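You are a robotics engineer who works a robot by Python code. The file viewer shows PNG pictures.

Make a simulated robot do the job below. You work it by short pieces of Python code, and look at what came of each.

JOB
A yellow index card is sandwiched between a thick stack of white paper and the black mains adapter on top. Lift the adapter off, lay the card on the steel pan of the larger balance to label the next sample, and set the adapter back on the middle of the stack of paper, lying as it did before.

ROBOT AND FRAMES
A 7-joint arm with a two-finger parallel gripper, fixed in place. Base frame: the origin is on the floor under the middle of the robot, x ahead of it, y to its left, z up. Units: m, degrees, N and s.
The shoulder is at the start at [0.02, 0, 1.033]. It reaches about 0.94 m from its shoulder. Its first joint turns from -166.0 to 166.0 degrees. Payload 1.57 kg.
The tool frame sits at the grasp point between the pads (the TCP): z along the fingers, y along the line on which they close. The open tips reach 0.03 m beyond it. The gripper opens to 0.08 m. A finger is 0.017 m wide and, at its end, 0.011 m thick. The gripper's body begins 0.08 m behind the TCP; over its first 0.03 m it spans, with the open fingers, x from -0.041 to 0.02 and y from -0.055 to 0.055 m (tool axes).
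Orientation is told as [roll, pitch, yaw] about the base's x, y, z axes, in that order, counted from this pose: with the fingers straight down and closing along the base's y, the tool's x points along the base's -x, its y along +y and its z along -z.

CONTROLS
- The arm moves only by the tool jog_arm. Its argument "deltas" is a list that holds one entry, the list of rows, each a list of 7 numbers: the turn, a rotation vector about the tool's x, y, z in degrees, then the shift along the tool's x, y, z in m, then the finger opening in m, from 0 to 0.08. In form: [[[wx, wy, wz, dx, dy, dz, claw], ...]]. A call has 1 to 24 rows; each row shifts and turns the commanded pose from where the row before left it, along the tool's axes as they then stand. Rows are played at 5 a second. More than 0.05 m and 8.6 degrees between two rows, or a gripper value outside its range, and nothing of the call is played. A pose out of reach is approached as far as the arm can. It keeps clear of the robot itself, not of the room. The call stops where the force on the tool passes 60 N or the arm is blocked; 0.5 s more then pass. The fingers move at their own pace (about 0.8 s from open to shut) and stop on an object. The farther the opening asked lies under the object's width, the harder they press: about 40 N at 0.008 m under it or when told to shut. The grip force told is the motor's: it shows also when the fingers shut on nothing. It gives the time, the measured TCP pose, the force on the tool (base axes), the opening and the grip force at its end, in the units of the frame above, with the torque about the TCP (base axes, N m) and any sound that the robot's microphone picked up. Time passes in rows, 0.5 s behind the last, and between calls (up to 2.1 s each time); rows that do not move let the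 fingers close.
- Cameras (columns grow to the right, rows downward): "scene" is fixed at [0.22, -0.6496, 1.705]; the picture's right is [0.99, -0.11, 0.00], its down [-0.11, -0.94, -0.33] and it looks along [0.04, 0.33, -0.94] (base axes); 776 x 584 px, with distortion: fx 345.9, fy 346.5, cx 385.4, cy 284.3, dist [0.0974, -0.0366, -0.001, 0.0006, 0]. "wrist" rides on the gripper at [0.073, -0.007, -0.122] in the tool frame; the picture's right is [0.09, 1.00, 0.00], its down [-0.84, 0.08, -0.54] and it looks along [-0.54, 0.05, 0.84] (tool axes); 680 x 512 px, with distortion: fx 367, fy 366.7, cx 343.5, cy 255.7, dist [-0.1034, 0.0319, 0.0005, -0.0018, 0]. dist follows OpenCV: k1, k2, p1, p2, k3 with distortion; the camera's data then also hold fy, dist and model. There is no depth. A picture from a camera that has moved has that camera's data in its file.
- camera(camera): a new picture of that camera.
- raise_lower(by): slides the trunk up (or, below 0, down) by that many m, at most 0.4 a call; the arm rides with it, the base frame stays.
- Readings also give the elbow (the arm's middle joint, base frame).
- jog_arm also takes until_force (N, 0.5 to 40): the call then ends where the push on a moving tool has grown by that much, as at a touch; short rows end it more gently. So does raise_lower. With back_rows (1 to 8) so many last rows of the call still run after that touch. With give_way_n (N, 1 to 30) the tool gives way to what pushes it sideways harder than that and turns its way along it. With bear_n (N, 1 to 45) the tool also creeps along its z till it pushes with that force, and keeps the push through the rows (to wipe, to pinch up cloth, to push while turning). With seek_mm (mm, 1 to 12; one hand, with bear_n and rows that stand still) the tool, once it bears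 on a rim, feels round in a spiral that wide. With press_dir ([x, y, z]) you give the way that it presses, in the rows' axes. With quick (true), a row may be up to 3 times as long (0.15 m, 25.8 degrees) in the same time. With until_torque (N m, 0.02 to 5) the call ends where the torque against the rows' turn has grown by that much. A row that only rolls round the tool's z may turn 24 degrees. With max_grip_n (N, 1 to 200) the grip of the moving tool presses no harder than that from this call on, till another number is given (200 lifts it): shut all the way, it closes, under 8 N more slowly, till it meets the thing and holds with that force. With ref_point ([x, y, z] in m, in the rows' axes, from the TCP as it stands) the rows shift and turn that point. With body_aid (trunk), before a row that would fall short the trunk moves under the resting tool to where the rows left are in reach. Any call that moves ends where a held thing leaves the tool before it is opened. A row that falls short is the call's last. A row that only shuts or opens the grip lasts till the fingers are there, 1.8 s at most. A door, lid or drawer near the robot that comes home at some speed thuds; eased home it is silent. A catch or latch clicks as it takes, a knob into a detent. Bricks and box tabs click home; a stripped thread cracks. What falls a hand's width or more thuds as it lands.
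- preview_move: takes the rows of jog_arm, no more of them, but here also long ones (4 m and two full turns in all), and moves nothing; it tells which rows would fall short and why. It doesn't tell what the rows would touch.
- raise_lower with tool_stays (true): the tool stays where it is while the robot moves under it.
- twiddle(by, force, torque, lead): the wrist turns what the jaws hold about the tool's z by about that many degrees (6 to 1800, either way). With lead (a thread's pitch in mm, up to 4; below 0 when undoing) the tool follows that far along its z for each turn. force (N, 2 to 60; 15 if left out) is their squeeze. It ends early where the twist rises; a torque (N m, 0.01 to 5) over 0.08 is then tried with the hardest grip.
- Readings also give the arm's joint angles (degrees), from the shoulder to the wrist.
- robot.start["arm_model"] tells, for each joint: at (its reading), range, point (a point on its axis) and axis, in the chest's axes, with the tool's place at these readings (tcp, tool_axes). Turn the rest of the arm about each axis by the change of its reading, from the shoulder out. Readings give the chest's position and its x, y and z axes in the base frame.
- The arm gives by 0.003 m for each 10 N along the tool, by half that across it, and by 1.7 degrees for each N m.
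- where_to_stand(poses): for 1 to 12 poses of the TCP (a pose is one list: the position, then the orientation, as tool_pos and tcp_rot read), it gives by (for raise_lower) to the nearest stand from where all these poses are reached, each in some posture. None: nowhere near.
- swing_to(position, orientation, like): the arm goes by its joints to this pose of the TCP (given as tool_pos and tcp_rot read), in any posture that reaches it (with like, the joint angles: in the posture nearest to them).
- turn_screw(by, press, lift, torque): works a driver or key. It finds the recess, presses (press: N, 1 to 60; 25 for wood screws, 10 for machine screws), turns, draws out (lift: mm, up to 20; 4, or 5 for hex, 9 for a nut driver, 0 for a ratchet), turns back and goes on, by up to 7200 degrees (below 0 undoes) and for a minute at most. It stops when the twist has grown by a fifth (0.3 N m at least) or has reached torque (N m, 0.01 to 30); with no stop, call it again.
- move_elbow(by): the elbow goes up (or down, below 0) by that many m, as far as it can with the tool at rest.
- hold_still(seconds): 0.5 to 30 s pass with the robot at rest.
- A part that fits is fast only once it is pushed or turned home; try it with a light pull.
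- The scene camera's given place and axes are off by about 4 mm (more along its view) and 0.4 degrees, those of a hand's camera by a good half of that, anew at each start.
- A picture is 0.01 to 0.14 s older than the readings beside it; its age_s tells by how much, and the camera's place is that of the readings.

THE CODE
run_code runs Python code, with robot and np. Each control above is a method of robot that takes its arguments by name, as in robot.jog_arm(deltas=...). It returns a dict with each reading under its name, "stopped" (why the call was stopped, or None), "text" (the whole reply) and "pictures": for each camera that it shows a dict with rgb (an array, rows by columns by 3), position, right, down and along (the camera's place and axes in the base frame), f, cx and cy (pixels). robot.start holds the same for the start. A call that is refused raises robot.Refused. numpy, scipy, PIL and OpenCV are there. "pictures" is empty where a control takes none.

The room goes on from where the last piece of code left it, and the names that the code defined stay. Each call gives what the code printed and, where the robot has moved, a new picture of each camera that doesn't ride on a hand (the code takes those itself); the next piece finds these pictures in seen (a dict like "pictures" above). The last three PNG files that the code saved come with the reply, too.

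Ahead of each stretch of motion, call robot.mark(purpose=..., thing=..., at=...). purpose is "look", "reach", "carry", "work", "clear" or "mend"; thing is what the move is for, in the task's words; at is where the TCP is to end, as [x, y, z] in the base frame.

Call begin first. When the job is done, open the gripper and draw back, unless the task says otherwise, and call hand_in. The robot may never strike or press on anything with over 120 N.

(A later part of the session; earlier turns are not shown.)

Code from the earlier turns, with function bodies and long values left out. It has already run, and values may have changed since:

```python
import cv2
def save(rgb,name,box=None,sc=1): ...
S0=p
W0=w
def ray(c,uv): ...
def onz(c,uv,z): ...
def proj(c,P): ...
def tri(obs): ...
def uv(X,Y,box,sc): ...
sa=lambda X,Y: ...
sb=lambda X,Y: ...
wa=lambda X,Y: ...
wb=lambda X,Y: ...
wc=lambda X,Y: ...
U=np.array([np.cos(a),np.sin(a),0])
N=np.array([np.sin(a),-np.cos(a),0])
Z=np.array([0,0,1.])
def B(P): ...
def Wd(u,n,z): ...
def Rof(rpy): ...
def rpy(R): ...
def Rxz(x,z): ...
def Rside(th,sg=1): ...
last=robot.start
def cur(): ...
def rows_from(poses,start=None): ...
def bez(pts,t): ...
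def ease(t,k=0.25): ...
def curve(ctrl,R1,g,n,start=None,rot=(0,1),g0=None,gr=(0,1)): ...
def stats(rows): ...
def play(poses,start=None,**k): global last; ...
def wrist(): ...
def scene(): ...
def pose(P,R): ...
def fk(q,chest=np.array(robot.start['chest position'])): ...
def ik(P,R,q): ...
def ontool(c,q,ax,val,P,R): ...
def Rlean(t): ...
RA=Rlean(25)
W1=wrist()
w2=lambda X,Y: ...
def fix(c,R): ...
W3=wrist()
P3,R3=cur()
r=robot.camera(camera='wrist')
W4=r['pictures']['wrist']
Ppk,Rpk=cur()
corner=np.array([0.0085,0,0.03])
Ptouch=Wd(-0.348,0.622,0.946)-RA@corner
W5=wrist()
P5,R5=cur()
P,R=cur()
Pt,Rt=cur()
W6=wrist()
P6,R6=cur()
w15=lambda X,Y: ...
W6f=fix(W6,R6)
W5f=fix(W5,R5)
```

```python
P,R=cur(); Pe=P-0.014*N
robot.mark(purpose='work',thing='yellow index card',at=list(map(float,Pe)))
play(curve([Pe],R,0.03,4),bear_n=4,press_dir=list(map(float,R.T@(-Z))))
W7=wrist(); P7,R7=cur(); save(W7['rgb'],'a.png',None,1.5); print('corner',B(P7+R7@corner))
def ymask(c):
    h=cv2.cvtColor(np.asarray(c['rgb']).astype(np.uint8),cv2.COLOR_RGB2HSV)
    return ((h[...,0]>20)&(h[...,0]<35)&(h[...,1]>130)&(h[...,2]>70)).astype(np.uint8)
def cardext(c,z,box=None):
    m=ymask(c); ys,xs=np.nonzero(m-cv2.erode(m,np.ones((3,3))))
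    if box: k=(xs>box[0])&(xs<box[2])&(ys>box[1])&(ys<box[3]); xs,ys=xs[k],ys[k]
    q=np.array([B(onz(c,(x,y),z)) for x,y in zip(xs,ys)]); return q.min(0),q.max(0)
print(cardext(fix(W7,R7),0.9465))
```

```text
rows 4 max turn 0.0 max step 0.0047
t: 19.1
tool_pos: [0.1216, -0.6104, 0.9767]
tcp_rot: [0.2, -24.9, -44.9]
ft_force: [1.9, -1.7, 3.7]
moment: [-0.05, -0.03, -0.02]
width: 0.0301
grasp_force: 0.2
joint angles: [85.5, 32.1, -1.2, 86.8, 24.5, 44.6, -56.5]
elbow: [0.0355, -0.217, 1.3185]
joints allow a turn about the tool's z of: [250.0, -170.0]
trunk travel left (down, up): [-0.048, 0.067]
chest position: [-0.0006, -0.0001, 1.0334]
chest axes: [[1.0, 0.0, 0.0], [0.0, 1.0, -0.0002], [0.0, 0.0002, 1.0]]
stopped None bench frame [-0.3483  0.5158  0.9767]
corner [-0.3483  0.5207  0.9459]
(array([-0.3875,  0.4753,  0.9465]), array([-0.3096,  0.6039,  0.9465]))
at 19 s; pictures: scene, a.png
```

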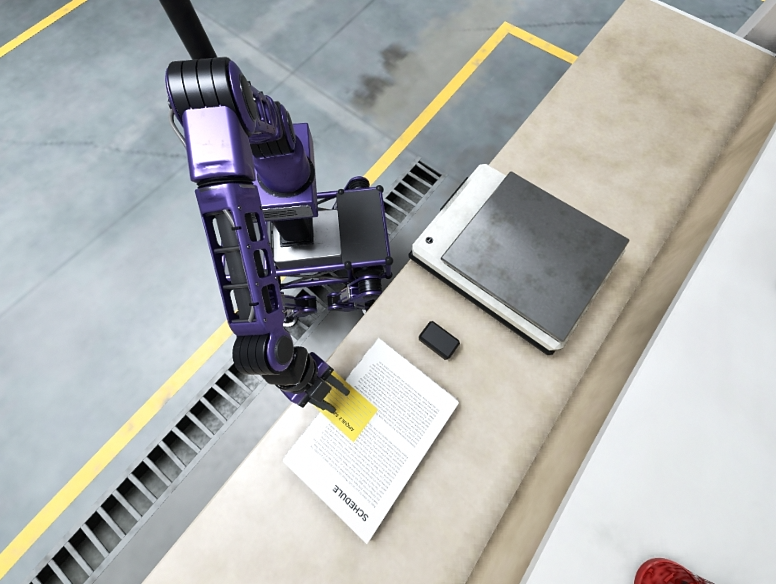

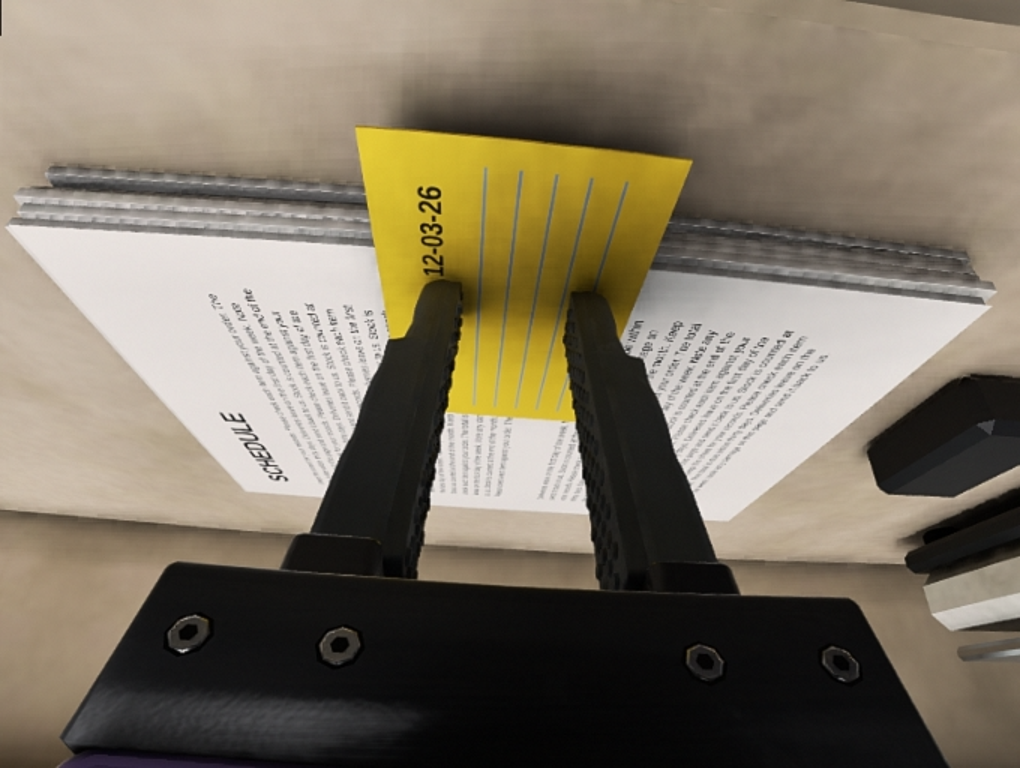

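```python
import itertools
def boxpts(x,y,z,n=4): return np.array(list(itertools.product(np.linspace(*x,n),np.linspace(*y,n),np.linspace(*z,n))))
def hand(g):
    h=g/2+0.0017; parts={}
    parts['fingers']=np.vstack([boxpts((-.0085,.0085),(s*h,s*(h+t)),z) for s in(1,-1) for t,z in((.011,(-.005,.03)),(.016,(-.04,-.005)),(.018,(-.08,-.04)))])
    parts['body']=np.vstack([boxpts((-.045,.025),(-.058,.058),(-.11,-.075)),boxpts((-.05,.04),(-.068,.068),(-.17,-.11)),boxpts((-.07,.07),(-.07,.07),(-.29,-.17))])
    parts['cam']=boxpts((.05,.11),(-.04,.03),(-.165,-.105))
    return parts
OBS={'bench':((-2,2),(.446,1.2),(.5,.92)),'stack':((-.50,-.195),(.508,.725),(.9,.9465)),'card':((-.388,-.309),(.475,.604),(.9455,.9468)),'bal':((0,.31),(.44,.83),(.9,.998)),'pan':((.008,.30),(.517,.815),(.9,1.008)),'adapter':((-.146,-.094),(.58,.662),(.9,.951))}
def clear(poses,skip=()):
    out={}
    for i,(P,R,g) in enumerate(poses):
        for pn,pts in hand(g).items():
            w=(pts@R.T+P)@np.array([U,N,Z]).T
            for on,bx in OBS.items():
                if on in skip: continue
                bx=np.array(bx); d=np.linalg.norm(np.maximum(0,np.maximum(bx[:,0]-w,w-bx[:,1])),axis=1).min()
                if d<0.03: out.setdefault((pn,on),[]).append((i,round(d*1000)))
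    for k,v in out.items(): print(k,v)
P,R=cur()
Rpre=Rside(4); Ppp=Wd(-0.3485,0.455,0.951)-0.03*Rpre[:,2]
ps=curve([P+0.06*Z,Wd(-0.3485,0.42,1.05),Wd(-0.3485,0.385,0.965),Ppp],Rpre,0.013,20,rot=(0.04,0.95),g0=0.03,gr=(0.15,0.45))
stats(rows_from(ps)); clear(ps)
def Rpan(th):
    t=np.radians(th); return Rxz(-N,np.cos(t)*U-np.sin(t)*Z)
Rp=Rside(1); Ppin=Wd(-0.3485,0.502,0.9475)-0.03*Rp[:,2]
Ppl=Wd(0.11,0.655,1.06)-0.03*Rpan(22)[:,2]
ps2=curve([Ppin+0.14*Z,Wd(-0.15,0.62,1.16),Ppl],Rpan(22),0,20,start=(Ppin,Rp),rot=(0.12,1))
stats(rows_from(ps2,(Ppin,Rp))); clear(ps2,('card',))
allp=ps+[(Ppin,Rp,0.013)]+ps2+curve([Wd(0.06,0.655,1.05)],Rpan(48),0.03,6,start=ps2[-1][:2])
allp+=curve([Wd(-0.1,0.62,1.1),Ppk],RA,0.07,10,start=allp[-1][:2])
q=last['joint angles']
for i,(a,b,_) in enumerate(allp):
    q=ik(a,b,q)
    if i%4==0: print(i,B(a),q.round(0),B(fk(q)[2][3]))
print(robot.preview_move(deltas=[rows_from(ps)])['text'])
print(robot.preview_move(deltas=[rows_from(allp[2::3])])['text'])
```

```text
rows 20 max turn 7.68 max step 0.0131
('fingers', 'bench') [(0, 27), (14, 27), (15, 20), (16, 16), (17, 13), (18, 12), (19, 12)]
('fingers', 'stack') [(0, 1), (1, 6), (2, 12), (3, 19), (4, 27)]
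('fingers', 'card') [(0, 1), (1, 5), (2, 12), (3, 19), (4, 26), (16, 29), (17, 25), (18, 22), (19, 21)]
rows 20 max turn 6.96 max step 0.045
('fingers', 'bench') [(0, 13), (1, 21)]
('fingers', 'stack') [(0, 6), (1, 6), (2, 14)]
0 [-0.3483  0.5158  0.9783] [ 86.  32.  -1.  87.  24.  45. -57.] [-0.1317  0.1806  1.3198]
4 [-0.3484  0.5026  1.0081] [ 92.  29.   2.  89.  35.  49. -57.] [-0.1395  0.1546  1.3296]
8 [-0.3484  0.4538  1.0192] [108.  26.   8. 101.  62.  54. -63.] [-0.1555  0.1051  1.34  ]
12 [-0.3485  0.4148  0.9901] [119.  31.  12. 114.  87.  61. -72.] [-0.1902  0.0784  1.3254]
16 [-0.3485  0.4171  0.9574] [123.  40.  17. 122. 109.  68. -76.] [-0.2371  0.0756  1.287 ]
20 [-0.3485  0.472   0.948 ] [119.  46.  20. 116. 115.  67. -79.] [-0.2549  0.103   1.2591]
24 [-0.3419  0.4767  0.9904] [119.  40.  21. 118. 116.  65. -75.] [-0.2291  0.0959  1.289 ]
28 [-0.2766  0.5188  1.07  ] [114.  33.  23. 104.  88.  66. -50.] [-0.1938  0.1053  1.3155]
32 [-0.1515  0.5838  1.1086] [100.  36.  26.  87.  67.  72. -32.] [-0.1749  0.1625  1.3042]
36 [0.0092 0.6403 1.0943] [ 79.  48.  27.  65.  51.  81. -19.] [-0.136   0.2614  1.251 ]
40 [0.0822 0.655  1.0712] [ 69.  56.  27.  53.  45.  87. -14.] [-0.1002  0.3084  1.2102]
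44 [0.0662 0.655  1.0559] [ 63.  52.  20.  50.  34.  86. -10.] [-0.0727  0.3056  1.2294]
48 [0.0275 0.6478 1.0585] [ 63.  47.  15.  53.  27.  84. -11.] [-0.0665  0.289   1.2544]
52 [-0.0866  0.6212  1.0359] [ 66.  33.   8.  75.  17.  61. -22.] [-0.0646  0.2251  1.3166]
56 [-0.1203  0.6112  0.9569] [ 62.  30.   3.  94.   9.  32. -22.] [-0.0467  0.2153  1.3279]
every row is in reach
every row is in reach
at 19 s; pictures: scene
```

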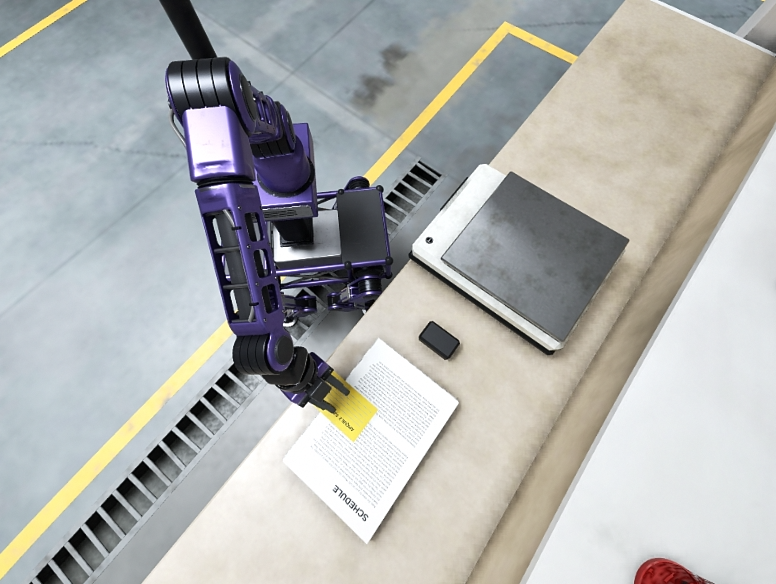

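```python
robot.mark(purpose='reach',thing='yellow index card',at=list(map(float,Ppin)))
play(ps)
W8=wrist(); P8,R8=cur(); save(W8['rgb'],'a.png',None,2); print('tips',B(P8+0.03*R8[:,2]),'axes',B(R8[:,0]),B(R8[:,2]))
```

```text
rows 20 max turn 7.68 max step 0.0131
t: 23.5
tool_pos: [0.0568, -0.5475, 0.9516]
tcp_rot: [85.9, -0.1, -134.7]
ft_force: [-0.6, 0.7, 0.1]
moment: [0.02, -0.01, -0.01]
width: 0.0144
grasp_force: 0.1
joint angles: [121.8, 41.2, 16.5, 121.0, 110.7, 68.7, -76.6]
elbow: [-0.1107, -0.23, 1.2824]
joints allow a turn about the tool's z of: [260.0, -100.0]
trunk travel left (down, up): [-0.048, 0.067]
chest position: [-0.0006, -0.0002, 1.0336]
chest axes: [[1.0, 0.0, 0.0], [0.0, 1.0, 0.0], [0.0, 0.0, 1.0]]
stopped None bench frame [-0.3492  0.4255  0.9516]
tips [-0.3492  0.4554  0.9495] axes [ 1.     -0.     -0.0017] [-0.0001  0.9974 -0.0715]
at 24 s; pictures: scene, a.png
```

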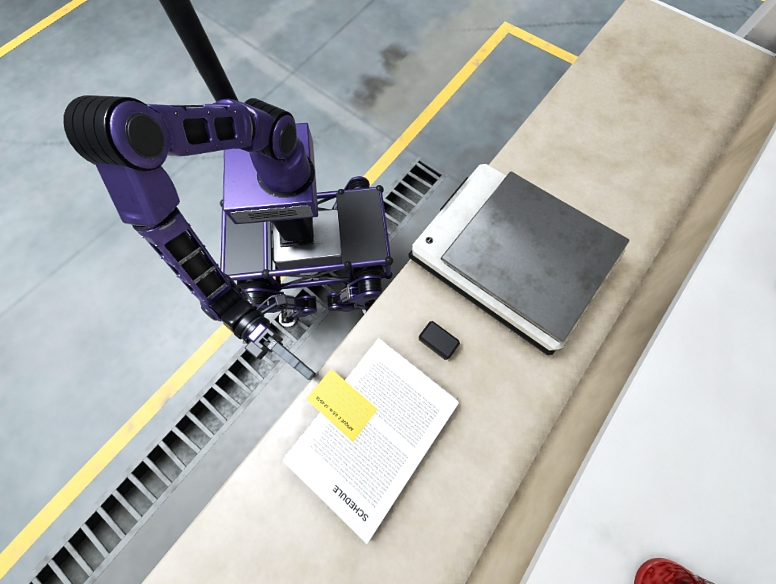

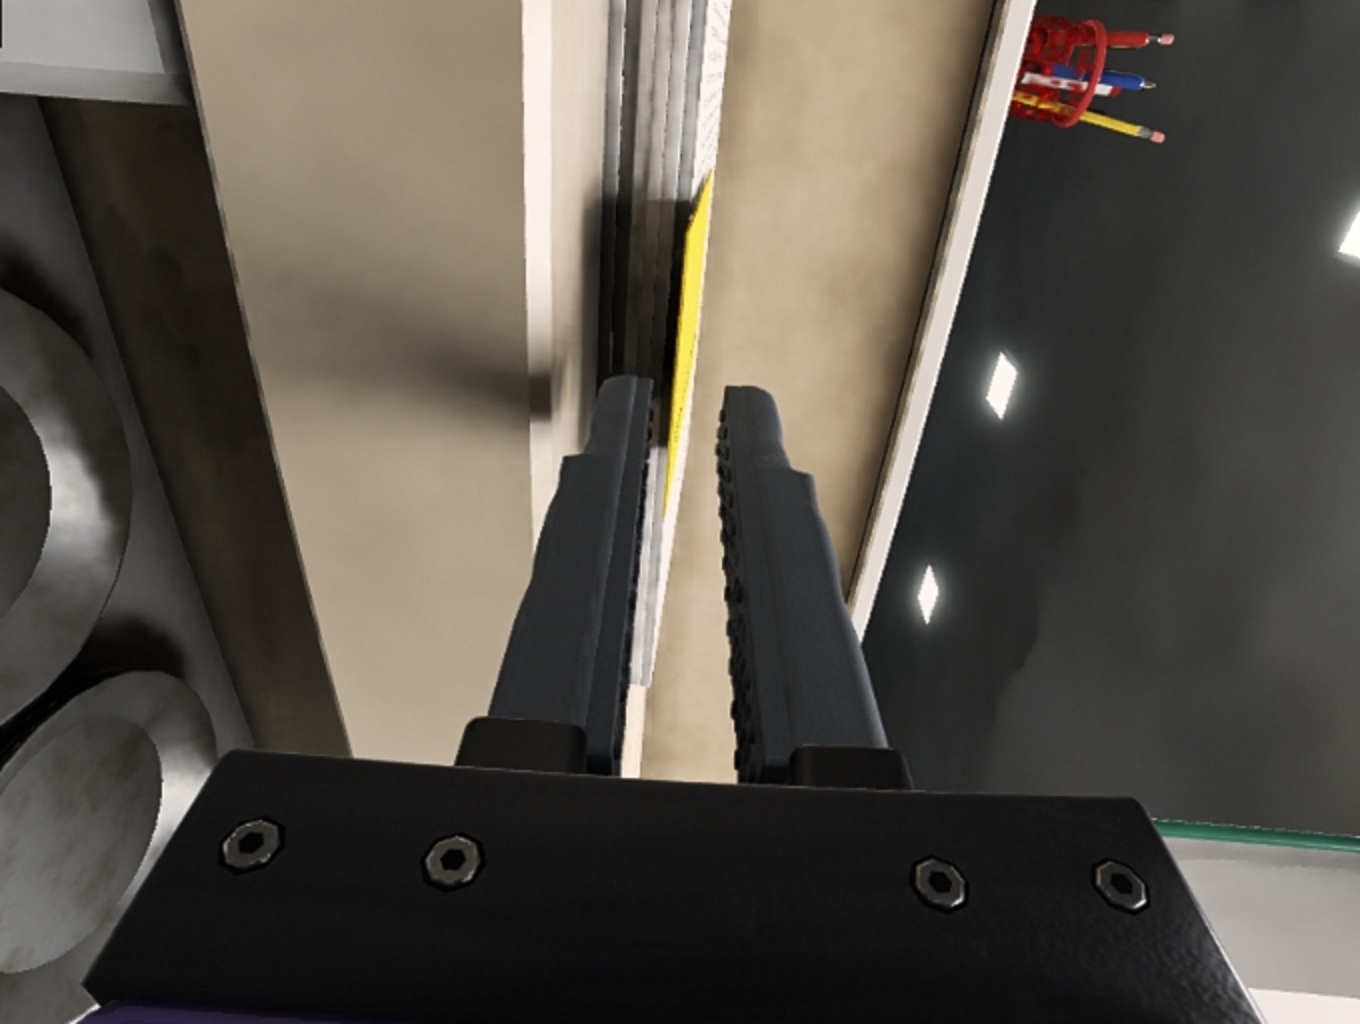

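```python
W8f=fix(W8,R8)
def onn(c,q,n):
    o,d=ray(c,q); return B(o+d*(n-o@N)/(d@N))
print('card near edge',onn(W8f,w2(686,232),0.4755),onn(W8f,w2(667,450),0.4755),onn(W8f,w2(664,518),0.4755))
print('stack foot',onn(W8f,w2(604,100),0.513),'top',onn(W8f,w2(700,100),0.512))
print('bench chamfer',onn(W8f,w2(552,250),0.452),onn(W8f,w2(526,250),0.447))
print('tips',onn(W8f,w2(653,380),0.4554),onn(W8f,w2(725,387),0.4554),onn(W8f,w2(600,392),0.452))
for q in [(562,458),(533,580),(490,712),(470,718)]: print(ontool(W8f,w2(*q),0,0.0085,P8,R8))
print(cardext(seen['scene'],0.944,(280,340,420,480)))
save(W8['rgb'],'a.png',(240,60,440,300),5)
```

```text
card near edge [-0.3121  0.4755  0.9484] [-0.3683  0.4755  0.9485] [-0.3897  0.4755  0.9493]
stack foot [-0.2887  0.513   0.9224] top [-0.2864  0.512   0.9471]
bench chamfer [-0.3135  0.452   0.9232] [-0.3128  0.447   0.9193]
tips [-0.3405  0.4554  0.9451] [-0.3402  0.4554  0.9611] [-0.3433  0.452   0.9339]
[ 0.0085 -0.019  -0.0077]
[ 0.0085 -0.0181 -0.0423]
[ 0.0085 -0.0188 -0.0661]
[ 0.0085 -0.0208 -0.0672]
(array([-0.3949,  0.489 ,  0.944 ]), array([-0.3238,  0.5998,  0.944 ]))
at 24 s; pictures: a.png
```

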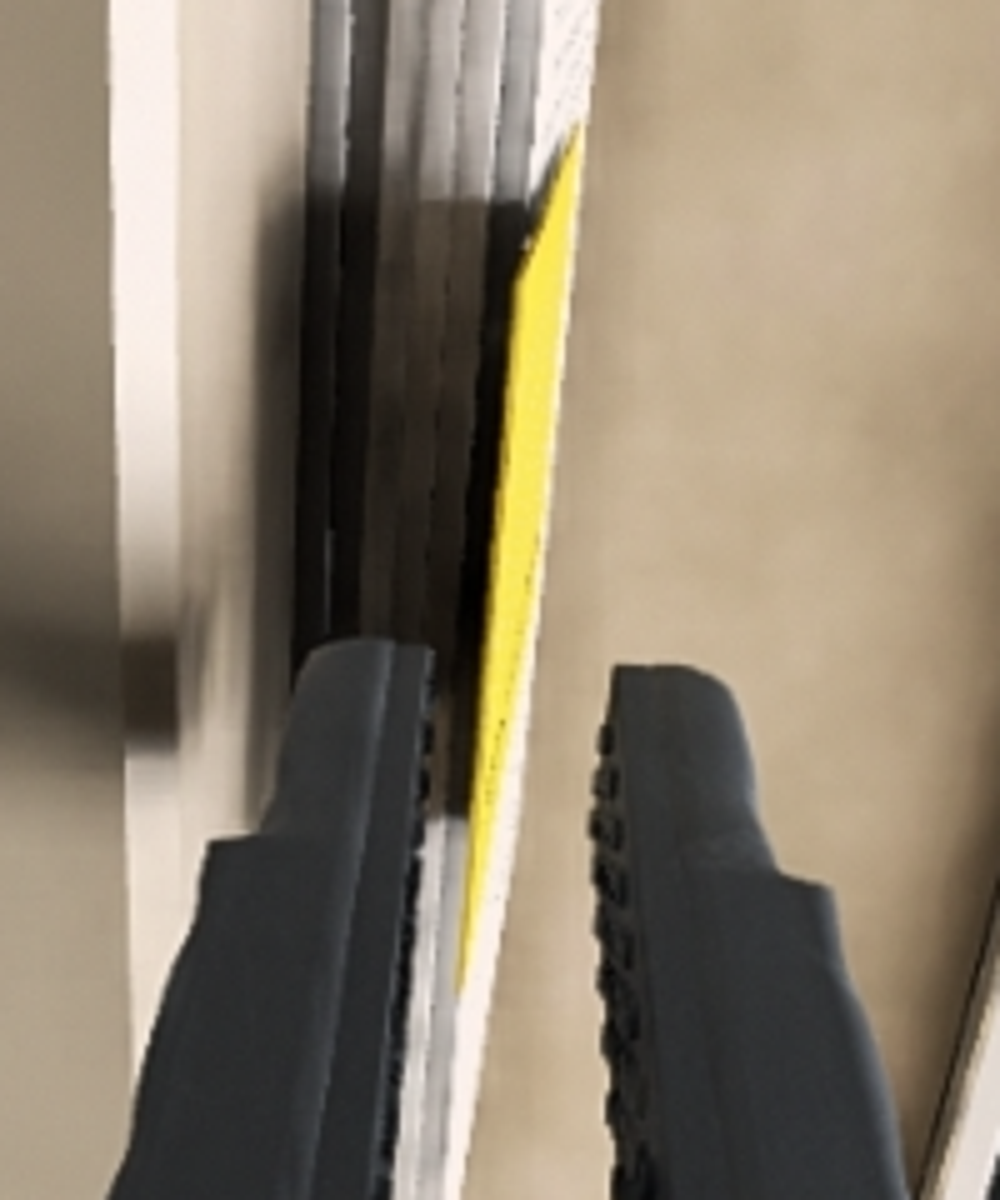

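```python
for c,P,R in [(W0,np.array(robot.start['tool_pos']),Rof(robot.start['tcp_rot'])),(W3,P3,R3),(W5,P5,R5),(W7,P7,R7),(W8,P8,R8)]: print(R.T@(c['position']-P),R.T@c['along'])
Rp=Rside(1); Ppin=Wd(-0.3492,0.502,0.9462)-0.03*Rp[:,2]
robot.mark(purpose='reach',thing='yellow index card',at=list(map(float,Ppin)))
play(curve([Ppin-0.04*N,Ppin-0.025*N,Ppin],Rp,0.013,7),until_force=6)
W9=wrist(); P9,R9=cur(); save(W9['rgb'],'a.png',(220,40,460,400),3); print('tips',B(P9+0.03*R9[:,2]),'axes',B(R9[:,0]),B(R9[:,2]))
save(scene()['rgb'],'b.png',(270,320,480,560),4)
```

```text
[ 0.073  -0.0082 -0.1222] [-0.5402  0.0495  0.8401]
[ 0.0715 -0.0052 -0.1212] [-0.5383  0.0495  0.8413]
[ 0.0691 -0.0063 -0.1213] [-0.54    0.0502  0.84  ]
[ 0.0694 -0.0061 -0.1209] [-0.5394  0.0455  0.8408]
[ 0.0736 -0.0048 -0.1215] [-0.5403  0.0513  0.8399]
rows 7 max turn 0.59 max step 0.0108
t: 25.9
tool_pos: [0.0901, -0.5796, 0.9489]
tcp_rot: [88.8, 0.1, -134.6]
ft_force: [-0.1, 0.1, 0.2]
moment: [-0.01, 0.01, 0.0]
width: 0.0144
grasp_force: 0.0
joint angles: [117.8, 45.7, 18.5, 115.7, 115.1, 68.0, -77.8]
elbow: [-0.1025, -0.2534, 1.2592]
joints allow a turn about the tool's z of: [340.0, -100.0]
trunk travel left (down, up): [-0.048, 0.067]
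chest position: [-0.0006, -0.0002, 1.0336]
chest axes: [[1.0, 0.0, -0.0001], [0.0, 1.0, 0.0001], [0.0001, -0.0001, 1.0]]
stopped None bench frame [-0.3486  0.4717  0.9489]
tips [-0.3486  0.5017  0.9483] axes [ 1.     -0.0017  0.0017] [ 0.0018  0.9998 -0.0209]
at 26 s; pictures: scene, a.png, b.png
```

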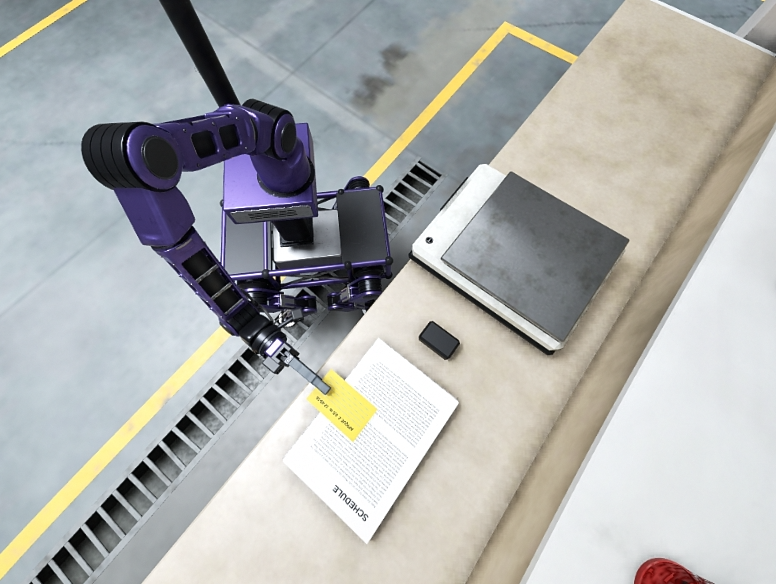

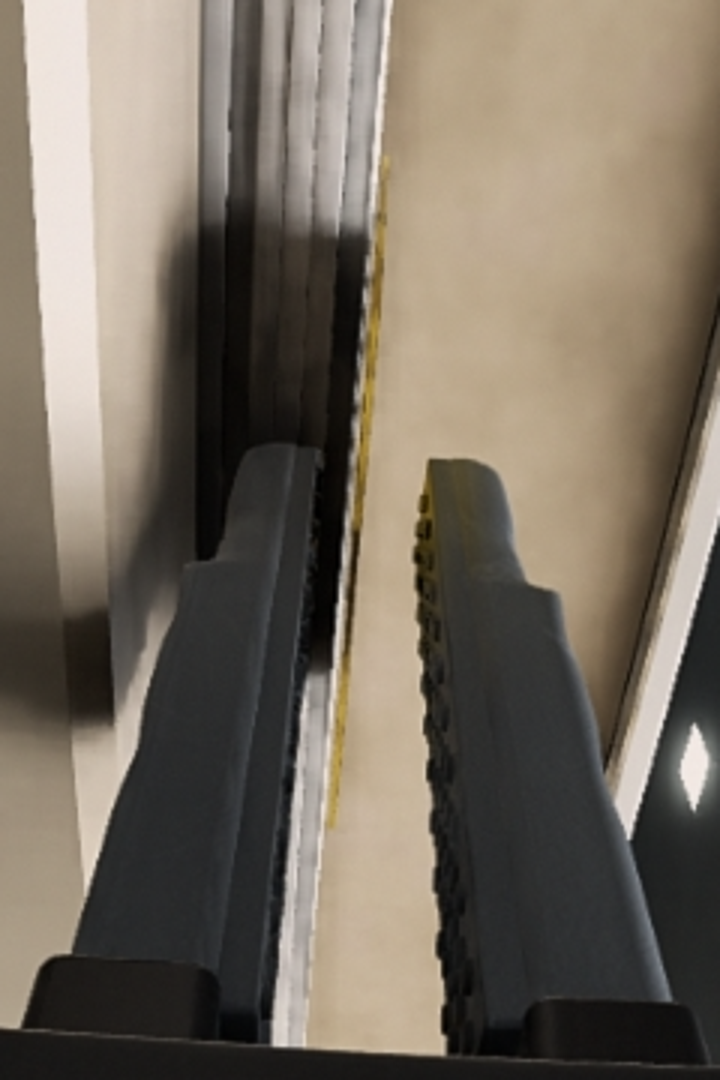

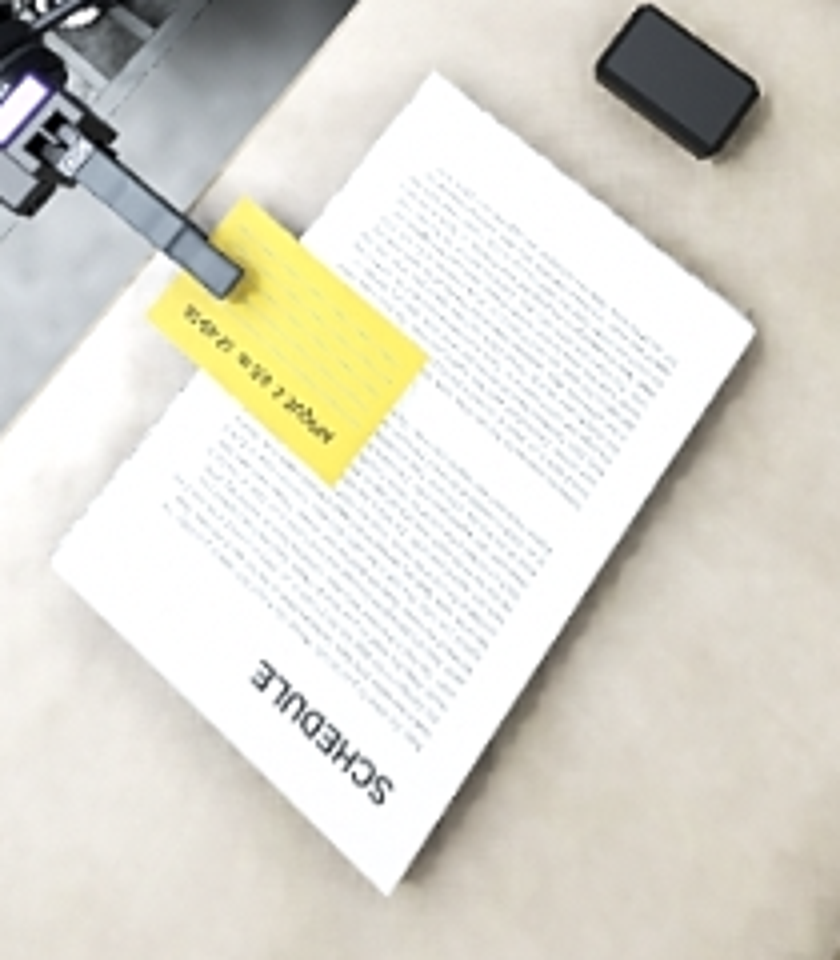

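```python
P,R=cur()
play([(P,R,0.0)],max_grip_n=25)
W10=wrist(); save(W10['rgb'],'a.png',(220,40,460,400),3)
print('pan corner',B(tri([(W7,w15(958,650)),(S0,sb(692,806))])[0]),tri([(W7,w15(958,650)),(S0,sb(692,806))])[1])
print('pan corner',B(tri([(W1,w2(1333,738)),(S0,sb(692,806))])[0]))
save(W4['rgb'],'b.png',(480,260,680,512),4)
save(W7['rgb'],'c.png',(580,340,680,470),7)
def toolcam(c,R): return np.array(c['position'])-R@np.array([0.073,-0.007,-0.122])
print(B(toolcam(W8,R8)),B(toolcam(W9,R9)),B(toolcam(W10,cur()[1])))
```

```text
rows 1 max turn 0.0 max step 0.0
t: 27.1
tool_pos: [0.0902, -0.5797, 0.9489]
tcp_rot: [88.8, 0.1, -134.6]
ft_force: [-0.7, 0.3, 0.0]
mean force: [0.19, -0.03, 0.2]
moment: [0.01, -0.01, 0.02]
width: 0.0012
grasp_force: 25.0
joint angles: [117.8, 45.7, 18.5, 115.6, 115.1, 67.9, -77.8]
elbow: [-0.1025, -0.2534, 1.2592]
joints allow a turn about the tool's z of: [340.0, -100.0]
trunk travel left (down, up): [-0.048, 0.067]
chest position: [-0.0006, -0.0002, 1.0336]
chest axes: [[1.0, 0.0, 0.0], [0.0, 1.0, 0.0], [0.0, 0.0, 1.0]]
stopped None bench frame [-0.3486  0.4719  0.9489]
pan corner [0.0092 0.8095 1.0077] [0.0029, 0.0029]
pan corner [0.0056 0.807  1.0155]
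[-0.3486  0.4261  0.9538] [-0.3501  0.4734  0.9487] [-0.3501  0.4734  0.9487]
at 27 s; pictures: scene, a.png, b.png, c.png
```

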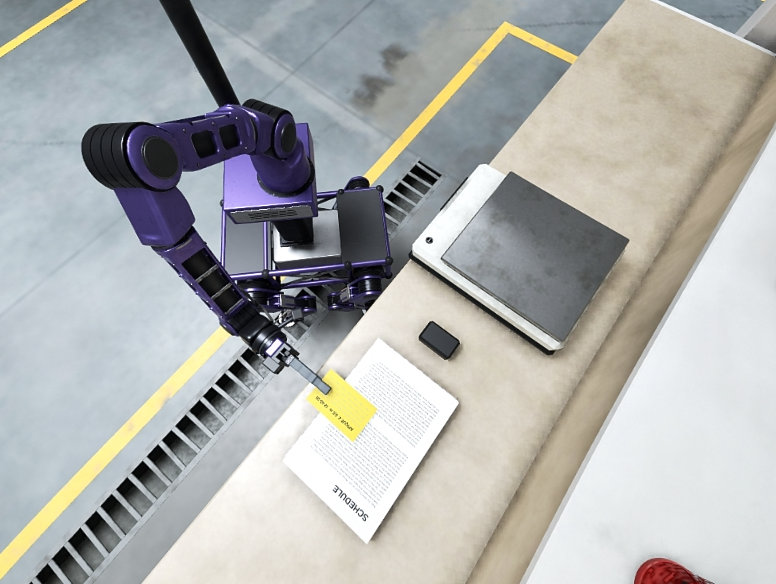

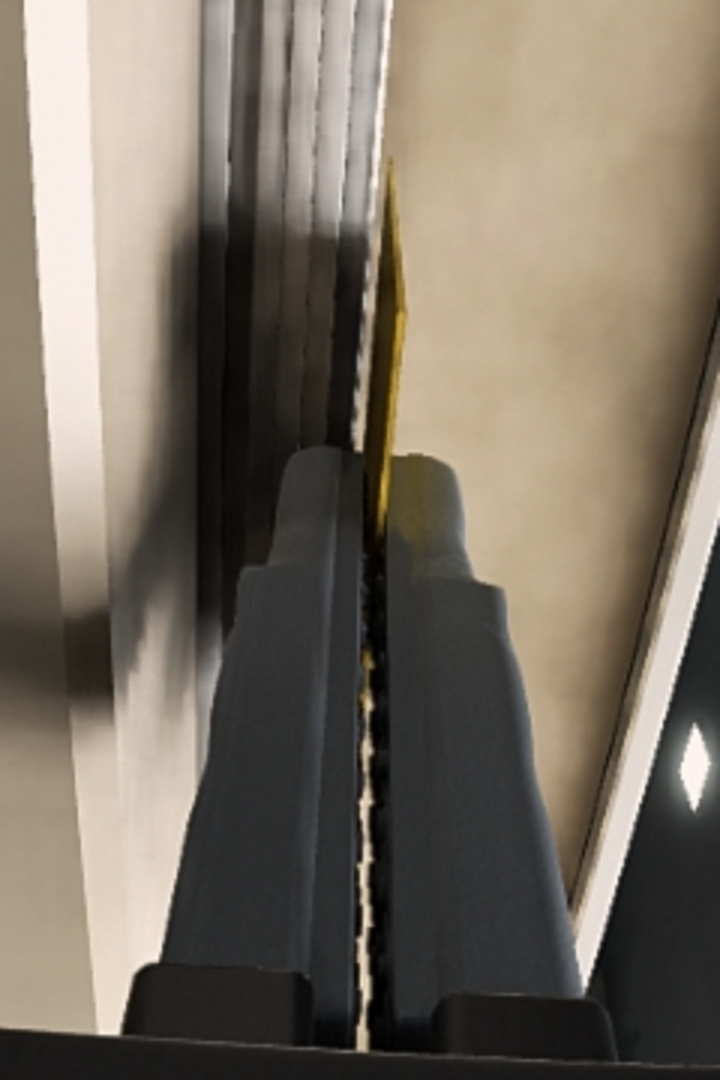

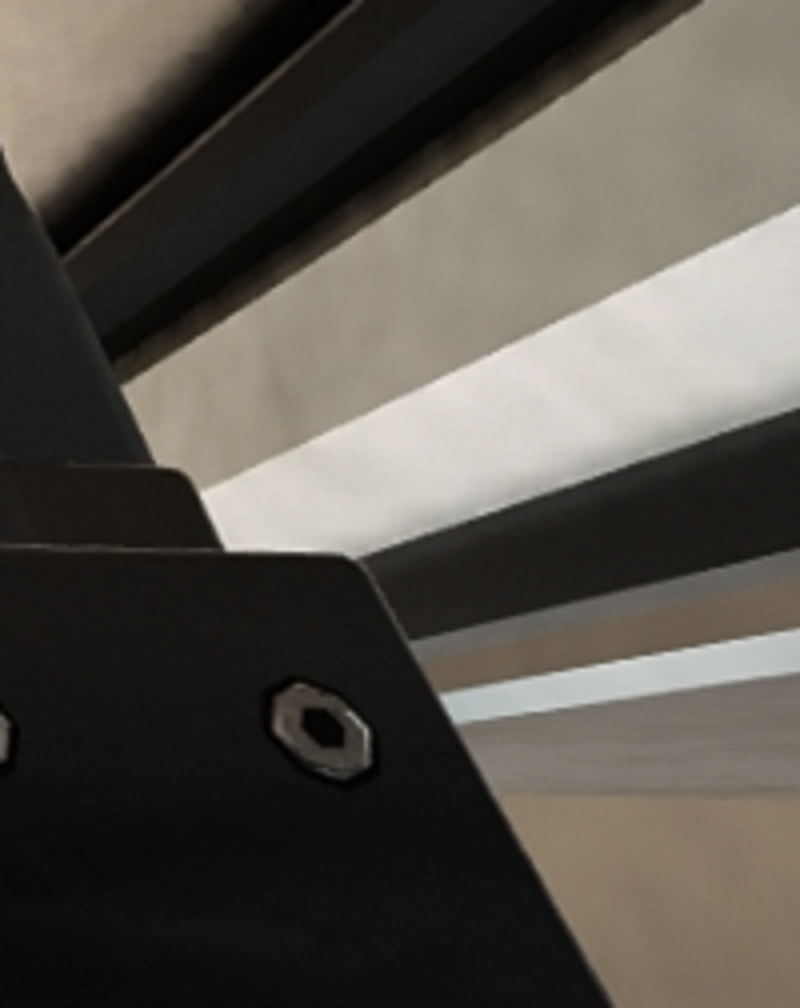

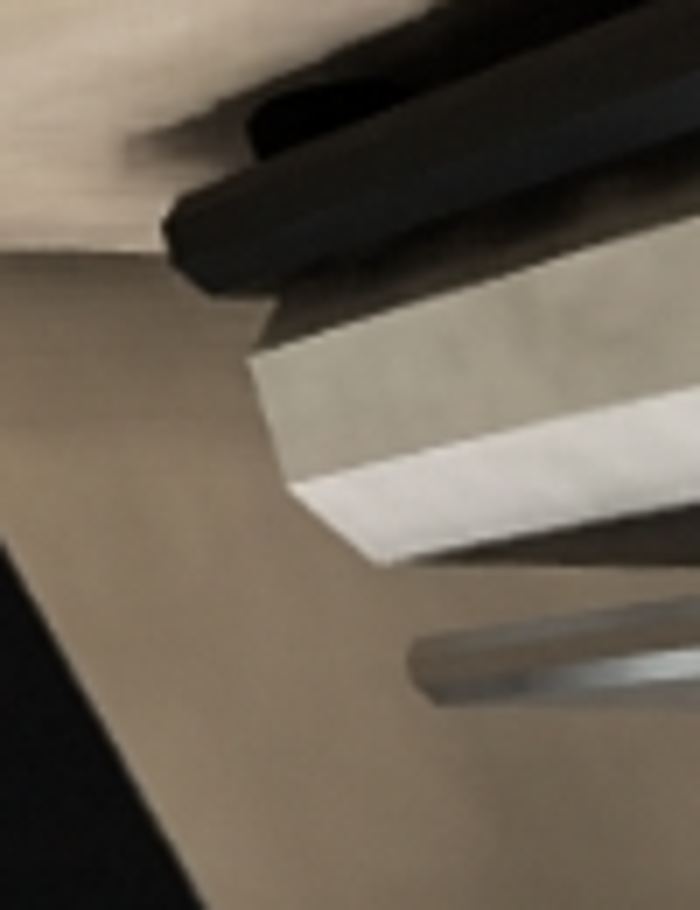

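```python
def onu(c,q,u):
    o,d=ray(c,q); return B(o+d*(u-o@U)/(d@U))
print(B(W4['position']),B(W7['position']))
for q,u in [((800,672),0.014),((458,724),0.014),((800,798),0.29)]: print(onu(W4,uv(*q,(480,260),4),u))
print(onn(W4,uv(800,798,(480,260),4),0.808),onn(W4,uv(520,794,(480,260),4),0.808))
print(onn(W7,uv(440,704,(580,340),7),0.808),onn(W7,uv(690,706,(580,340),7),0.808))
zp=1.014
print([B(onz(S0,sb(*q),zp-0.004)) for q in [(203,474),(484,123),(959,400),(692,806)]])
OBS['pan']=((.005,.30),(.517,.815),(.9,zp))
P,R=cur()
Rpl=Rpan(22); Ppl=Wd(0.11,0.66,zp+0.102*np.sin(np.radians(22))+0.015)-0.03*Rpl[:,2]
ps2=curve([P+0.15*Z,Wd(-0.15,0.60,1.17),Ppl+0.05*Z-0.04*U,Ppl],Rpl,0,22,rot=(0.10,0.95))
stats(rows_from(ps2)); clear(ps2,('card',))
print([B(a+0.132*b[:,2]).round(3).tolist() for a,b,_ in ps2])
print(robot.preview_move(deltas=[rows_from(ps2)])['text'])
```

```text
[-0.1272  0.4937  1.0377] [-0.3545  0.402   1.0571]
[0.014  0.6279 1.018 ]
[0.014  0.6778 1.0179]
[0.29   0.9057 1.0106]
[0.191 0.808 1.017] [0.1242 0.808  1.0174]
[0.014  0.808  1.0155] [0.0594 0.808  1.0152]
[array([0.0051, 0.5202, 1.01  ]), array([0.2874, 0.5199, 1.01  ]), array([0.2853, 0.8117, 1.01  ]), array([0.0058, 0.8106, 1.01  ])]
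rows 22 max turn 6.54 max step 0.041
('fingers', 'bench') [(0, 15), (1, 24)]
('fingers', 'stack') [(0, 6), (1, 6), (2, 18)]
[[-0.348, 0.604, 0.949], [-0.348, 0.604, 0.959], [-0.346, 0.606, 0.975], [-0.34, 0.609, 0.995], [-0.319, 0.616, 1.018], [-0.285, 0.626, 1.041], [-0.246, 0.637, 1.06], [-0.203, 0.648, 1.075], [-0.158, 0.658, 1.086], [-0.111, 0.668, 1.094], [-0.063, 0.676, 1.097], [-0.017, 0.682, 1.098], [0.027, 0.686, 1.095], [0.069, 0.687, 1.089], [0.107, 0.685, 1.081], [0.14, 0.681, 1.07], [0.166, 0.674, 1.058], [0.184, 0.666, 1.048], [0.194, 0.659, 1.039], [0.201, 0.66, 1.033], [0.204, 0.66, 1.03], [0.205, 0.66, 1.029]]
every row is in reach
at 27 s; pictures: scene
```

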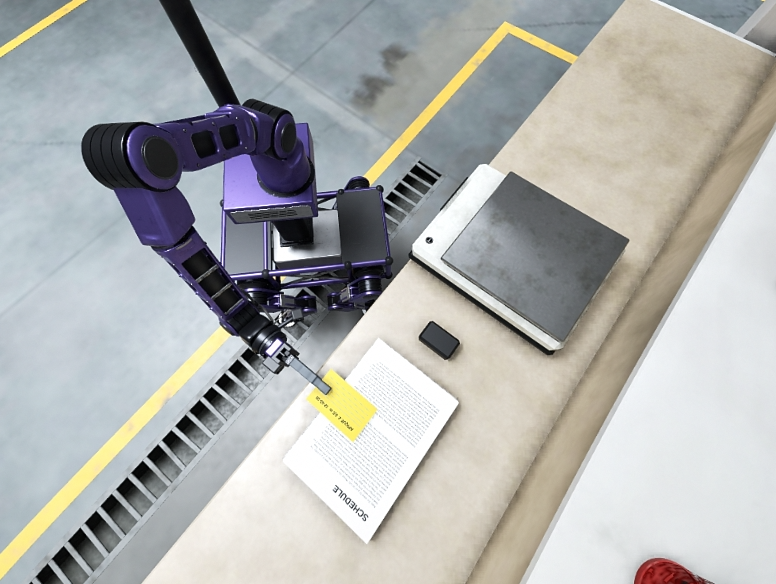

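```python
zp=1.016; OBS['pan']=((.005,.30),(.517,.815),(.9,zp))
P,R=cur()
Ppl=Wd(0.115,0.66,zp+0.102*np.sin(np.radians(22))+0.015)-0.03*Rpl[:,2]
ps2=curve([P+0.15*Z,Wd(-0.15,0.60,1.17),Ppl+0.05*Z-0.04*U,Ppl],Rpl,0,22,rot=(0.10,0.95))
robot.mark(purpose='carry',thing='yellow index card',at=list(map(float,Ppl-0.015*Z)))
play(ps2)
W11=wrist(); P11,R11=cur(); save(W11['rgb'],'a.png',None,2); print('tips',B(P11+0.03*R11[:,2]),B(toolcam(W11,R11)+0.03*R11[:,2]),'axes',B(R11[:,0]),B(R11[:,2]))
```

```text
rows 22 max turn 6.54 max step 0.0414
t: 31.9
tool_pos: [0.5296, -0.4032, 1.0816]
tcp_rot: [68.1, -0.4, -44.8]
ft_force: [-0.2, 0.1, 0.5]
moment: [0.0, -0.01, -0.02]
width: 0.0012
grasp_force: 24.8
joint angles: [67.9, 55.7, 26.7, 51.1, 45.9, 87.0, -13.0]
elbow: [0.1508, -0.2845, 1.2096]
joints allow a turn about the tool's z of: [190.0, -170.0]
trunk travel left (down, up): [-0.048, 0.067]
chest position: [0.0006, -0.0004, 1.0328]
chest axes: [[1.0, 0.0, 0.0], [0.0, 1.0, 0.0], [0.0, 0.0, 1.0]]
stopped None bench frame [0.0859 0.66   1.0816]
tips [0.1138 0.6602 1.0704] [0.1138 0.6616 1.0703] axes [ 0.0017 -1.     -0.007 ] [ 0.9278  0.0042 -0.373 ]
at 32 s; pictures: scene, a.png
```

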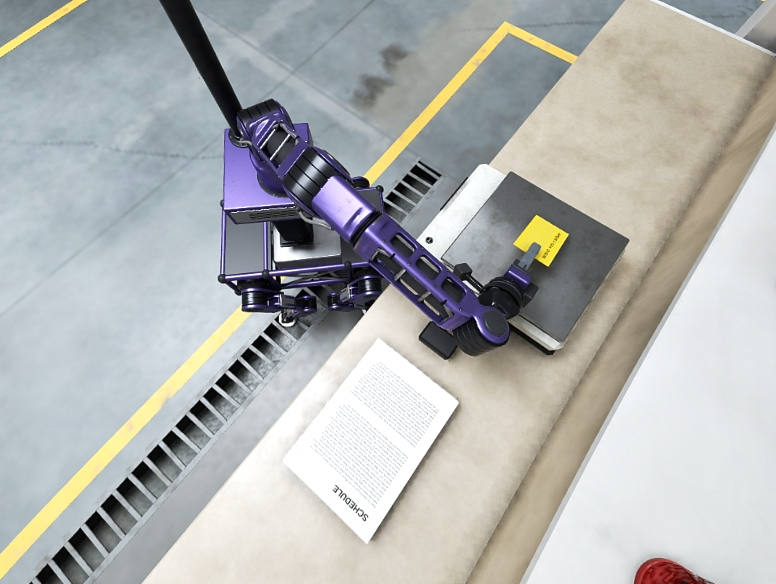

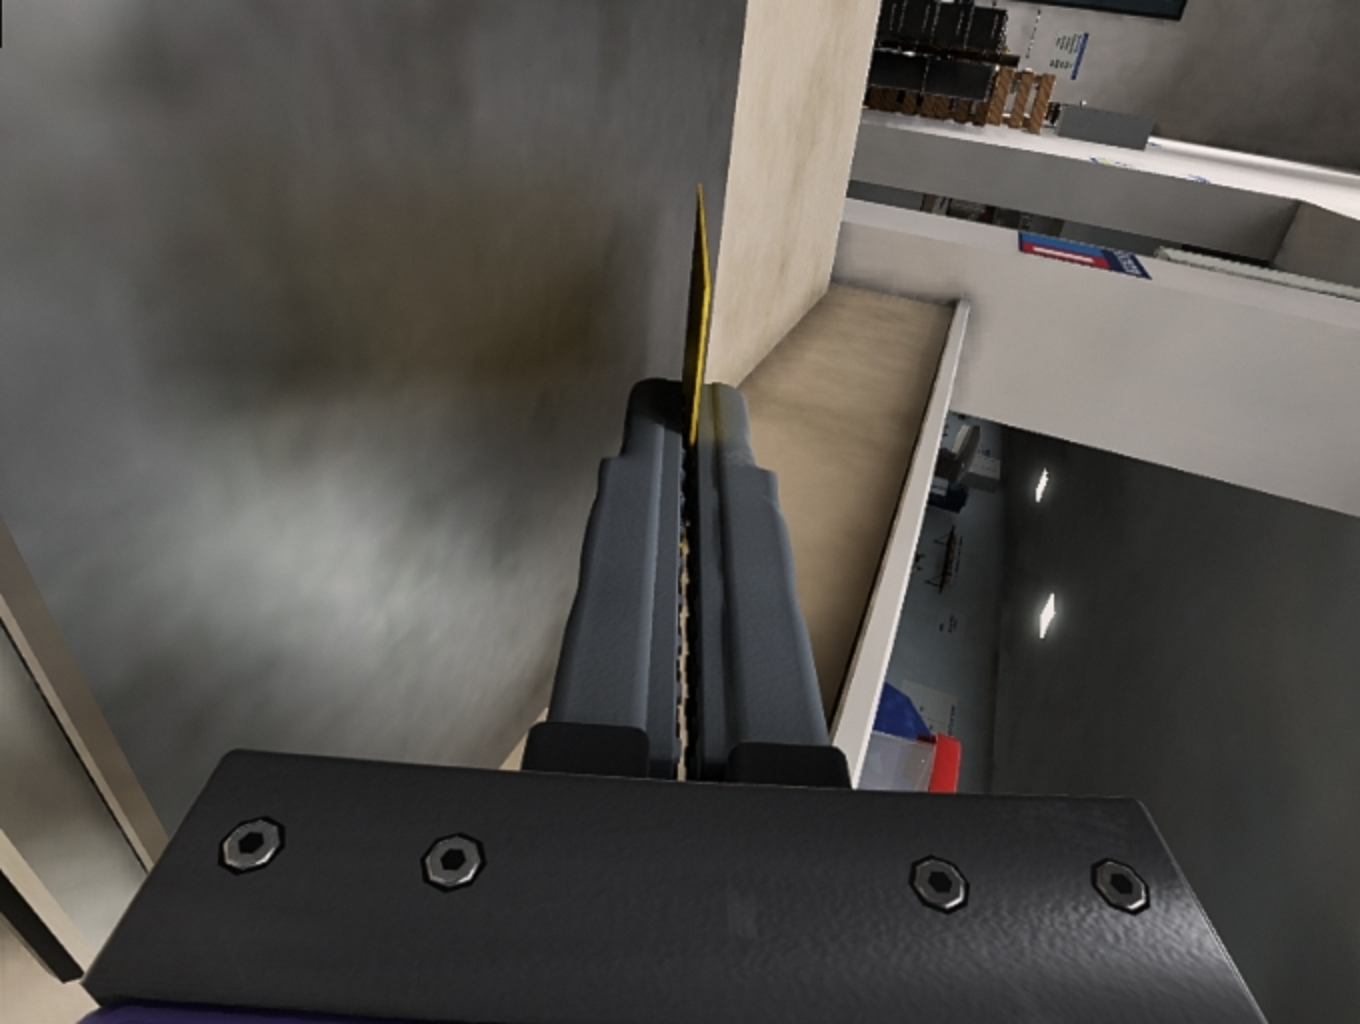

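```python
for z in (1.012,1.016,1.02):
    a_=[B(onz(W11,w2(*q),z)) for q in [(746,0),(722,230),(0,515),(168,838),(545,710),(502,765)]]
    pn=[B(onz(S0,sb(*q),z-0.002)) for q in [(208,471),(485,126),(955,400),(690,799)]]
    print(z,np.array(a_)[:,:2].round(4).tolist(),np.array(pn)[:,:2].round(4).tolist())
print('card corners',ontool(W11,w2(700,184),0,0.039,P11,R11),ontool(W11,w2(710,290),0,0.039,P11,R11))
save(W11['rgb'],'a.png',(430,190,530,310),8)
save(seen['scene']['rgb'],'b.png',(390,140,650,380),4)
```

```text
1.012 [[0.2976, 0.5669], [0.3012, 0.6584], [0.0089, 0.6467], [0.009, 0.7206], [0.1455, 0.8207], [0.1144, 0.82]] [[0.0082, 0.5213], [0.286, 0.5215], [0.2841, 0.8101], [0.0083, 0.8082]]
1.016 [[0.2855, 0.5676], [0.2889, 0.6558], [0.0074, 0.6445], [0.0076, 0.7157], [0.139, 0.8121], [0.1091, 0.8114]] [[0.0064, 0.5219], [0.2825, 0.522], [0.2807, 0.8089], [0.0065, 0.8071]]
1.02 [[0.2733, 0.5684], [0.2767, 0.6532], [0.006, 0.6423], [0.0061, 0.7107], [0.1325, 0.8035], [0.1037, 0.8028]] [[0.0046, 0.5224], [0.2791, 0.5225], [0.2773, 0.8078], [0.0047, 0.806]]
card corners [ 0.039  -0.0001  0.1043] [ 0.039  -0.0003 -0.0055]
at 32 s; pictures: a.png, b.png
```

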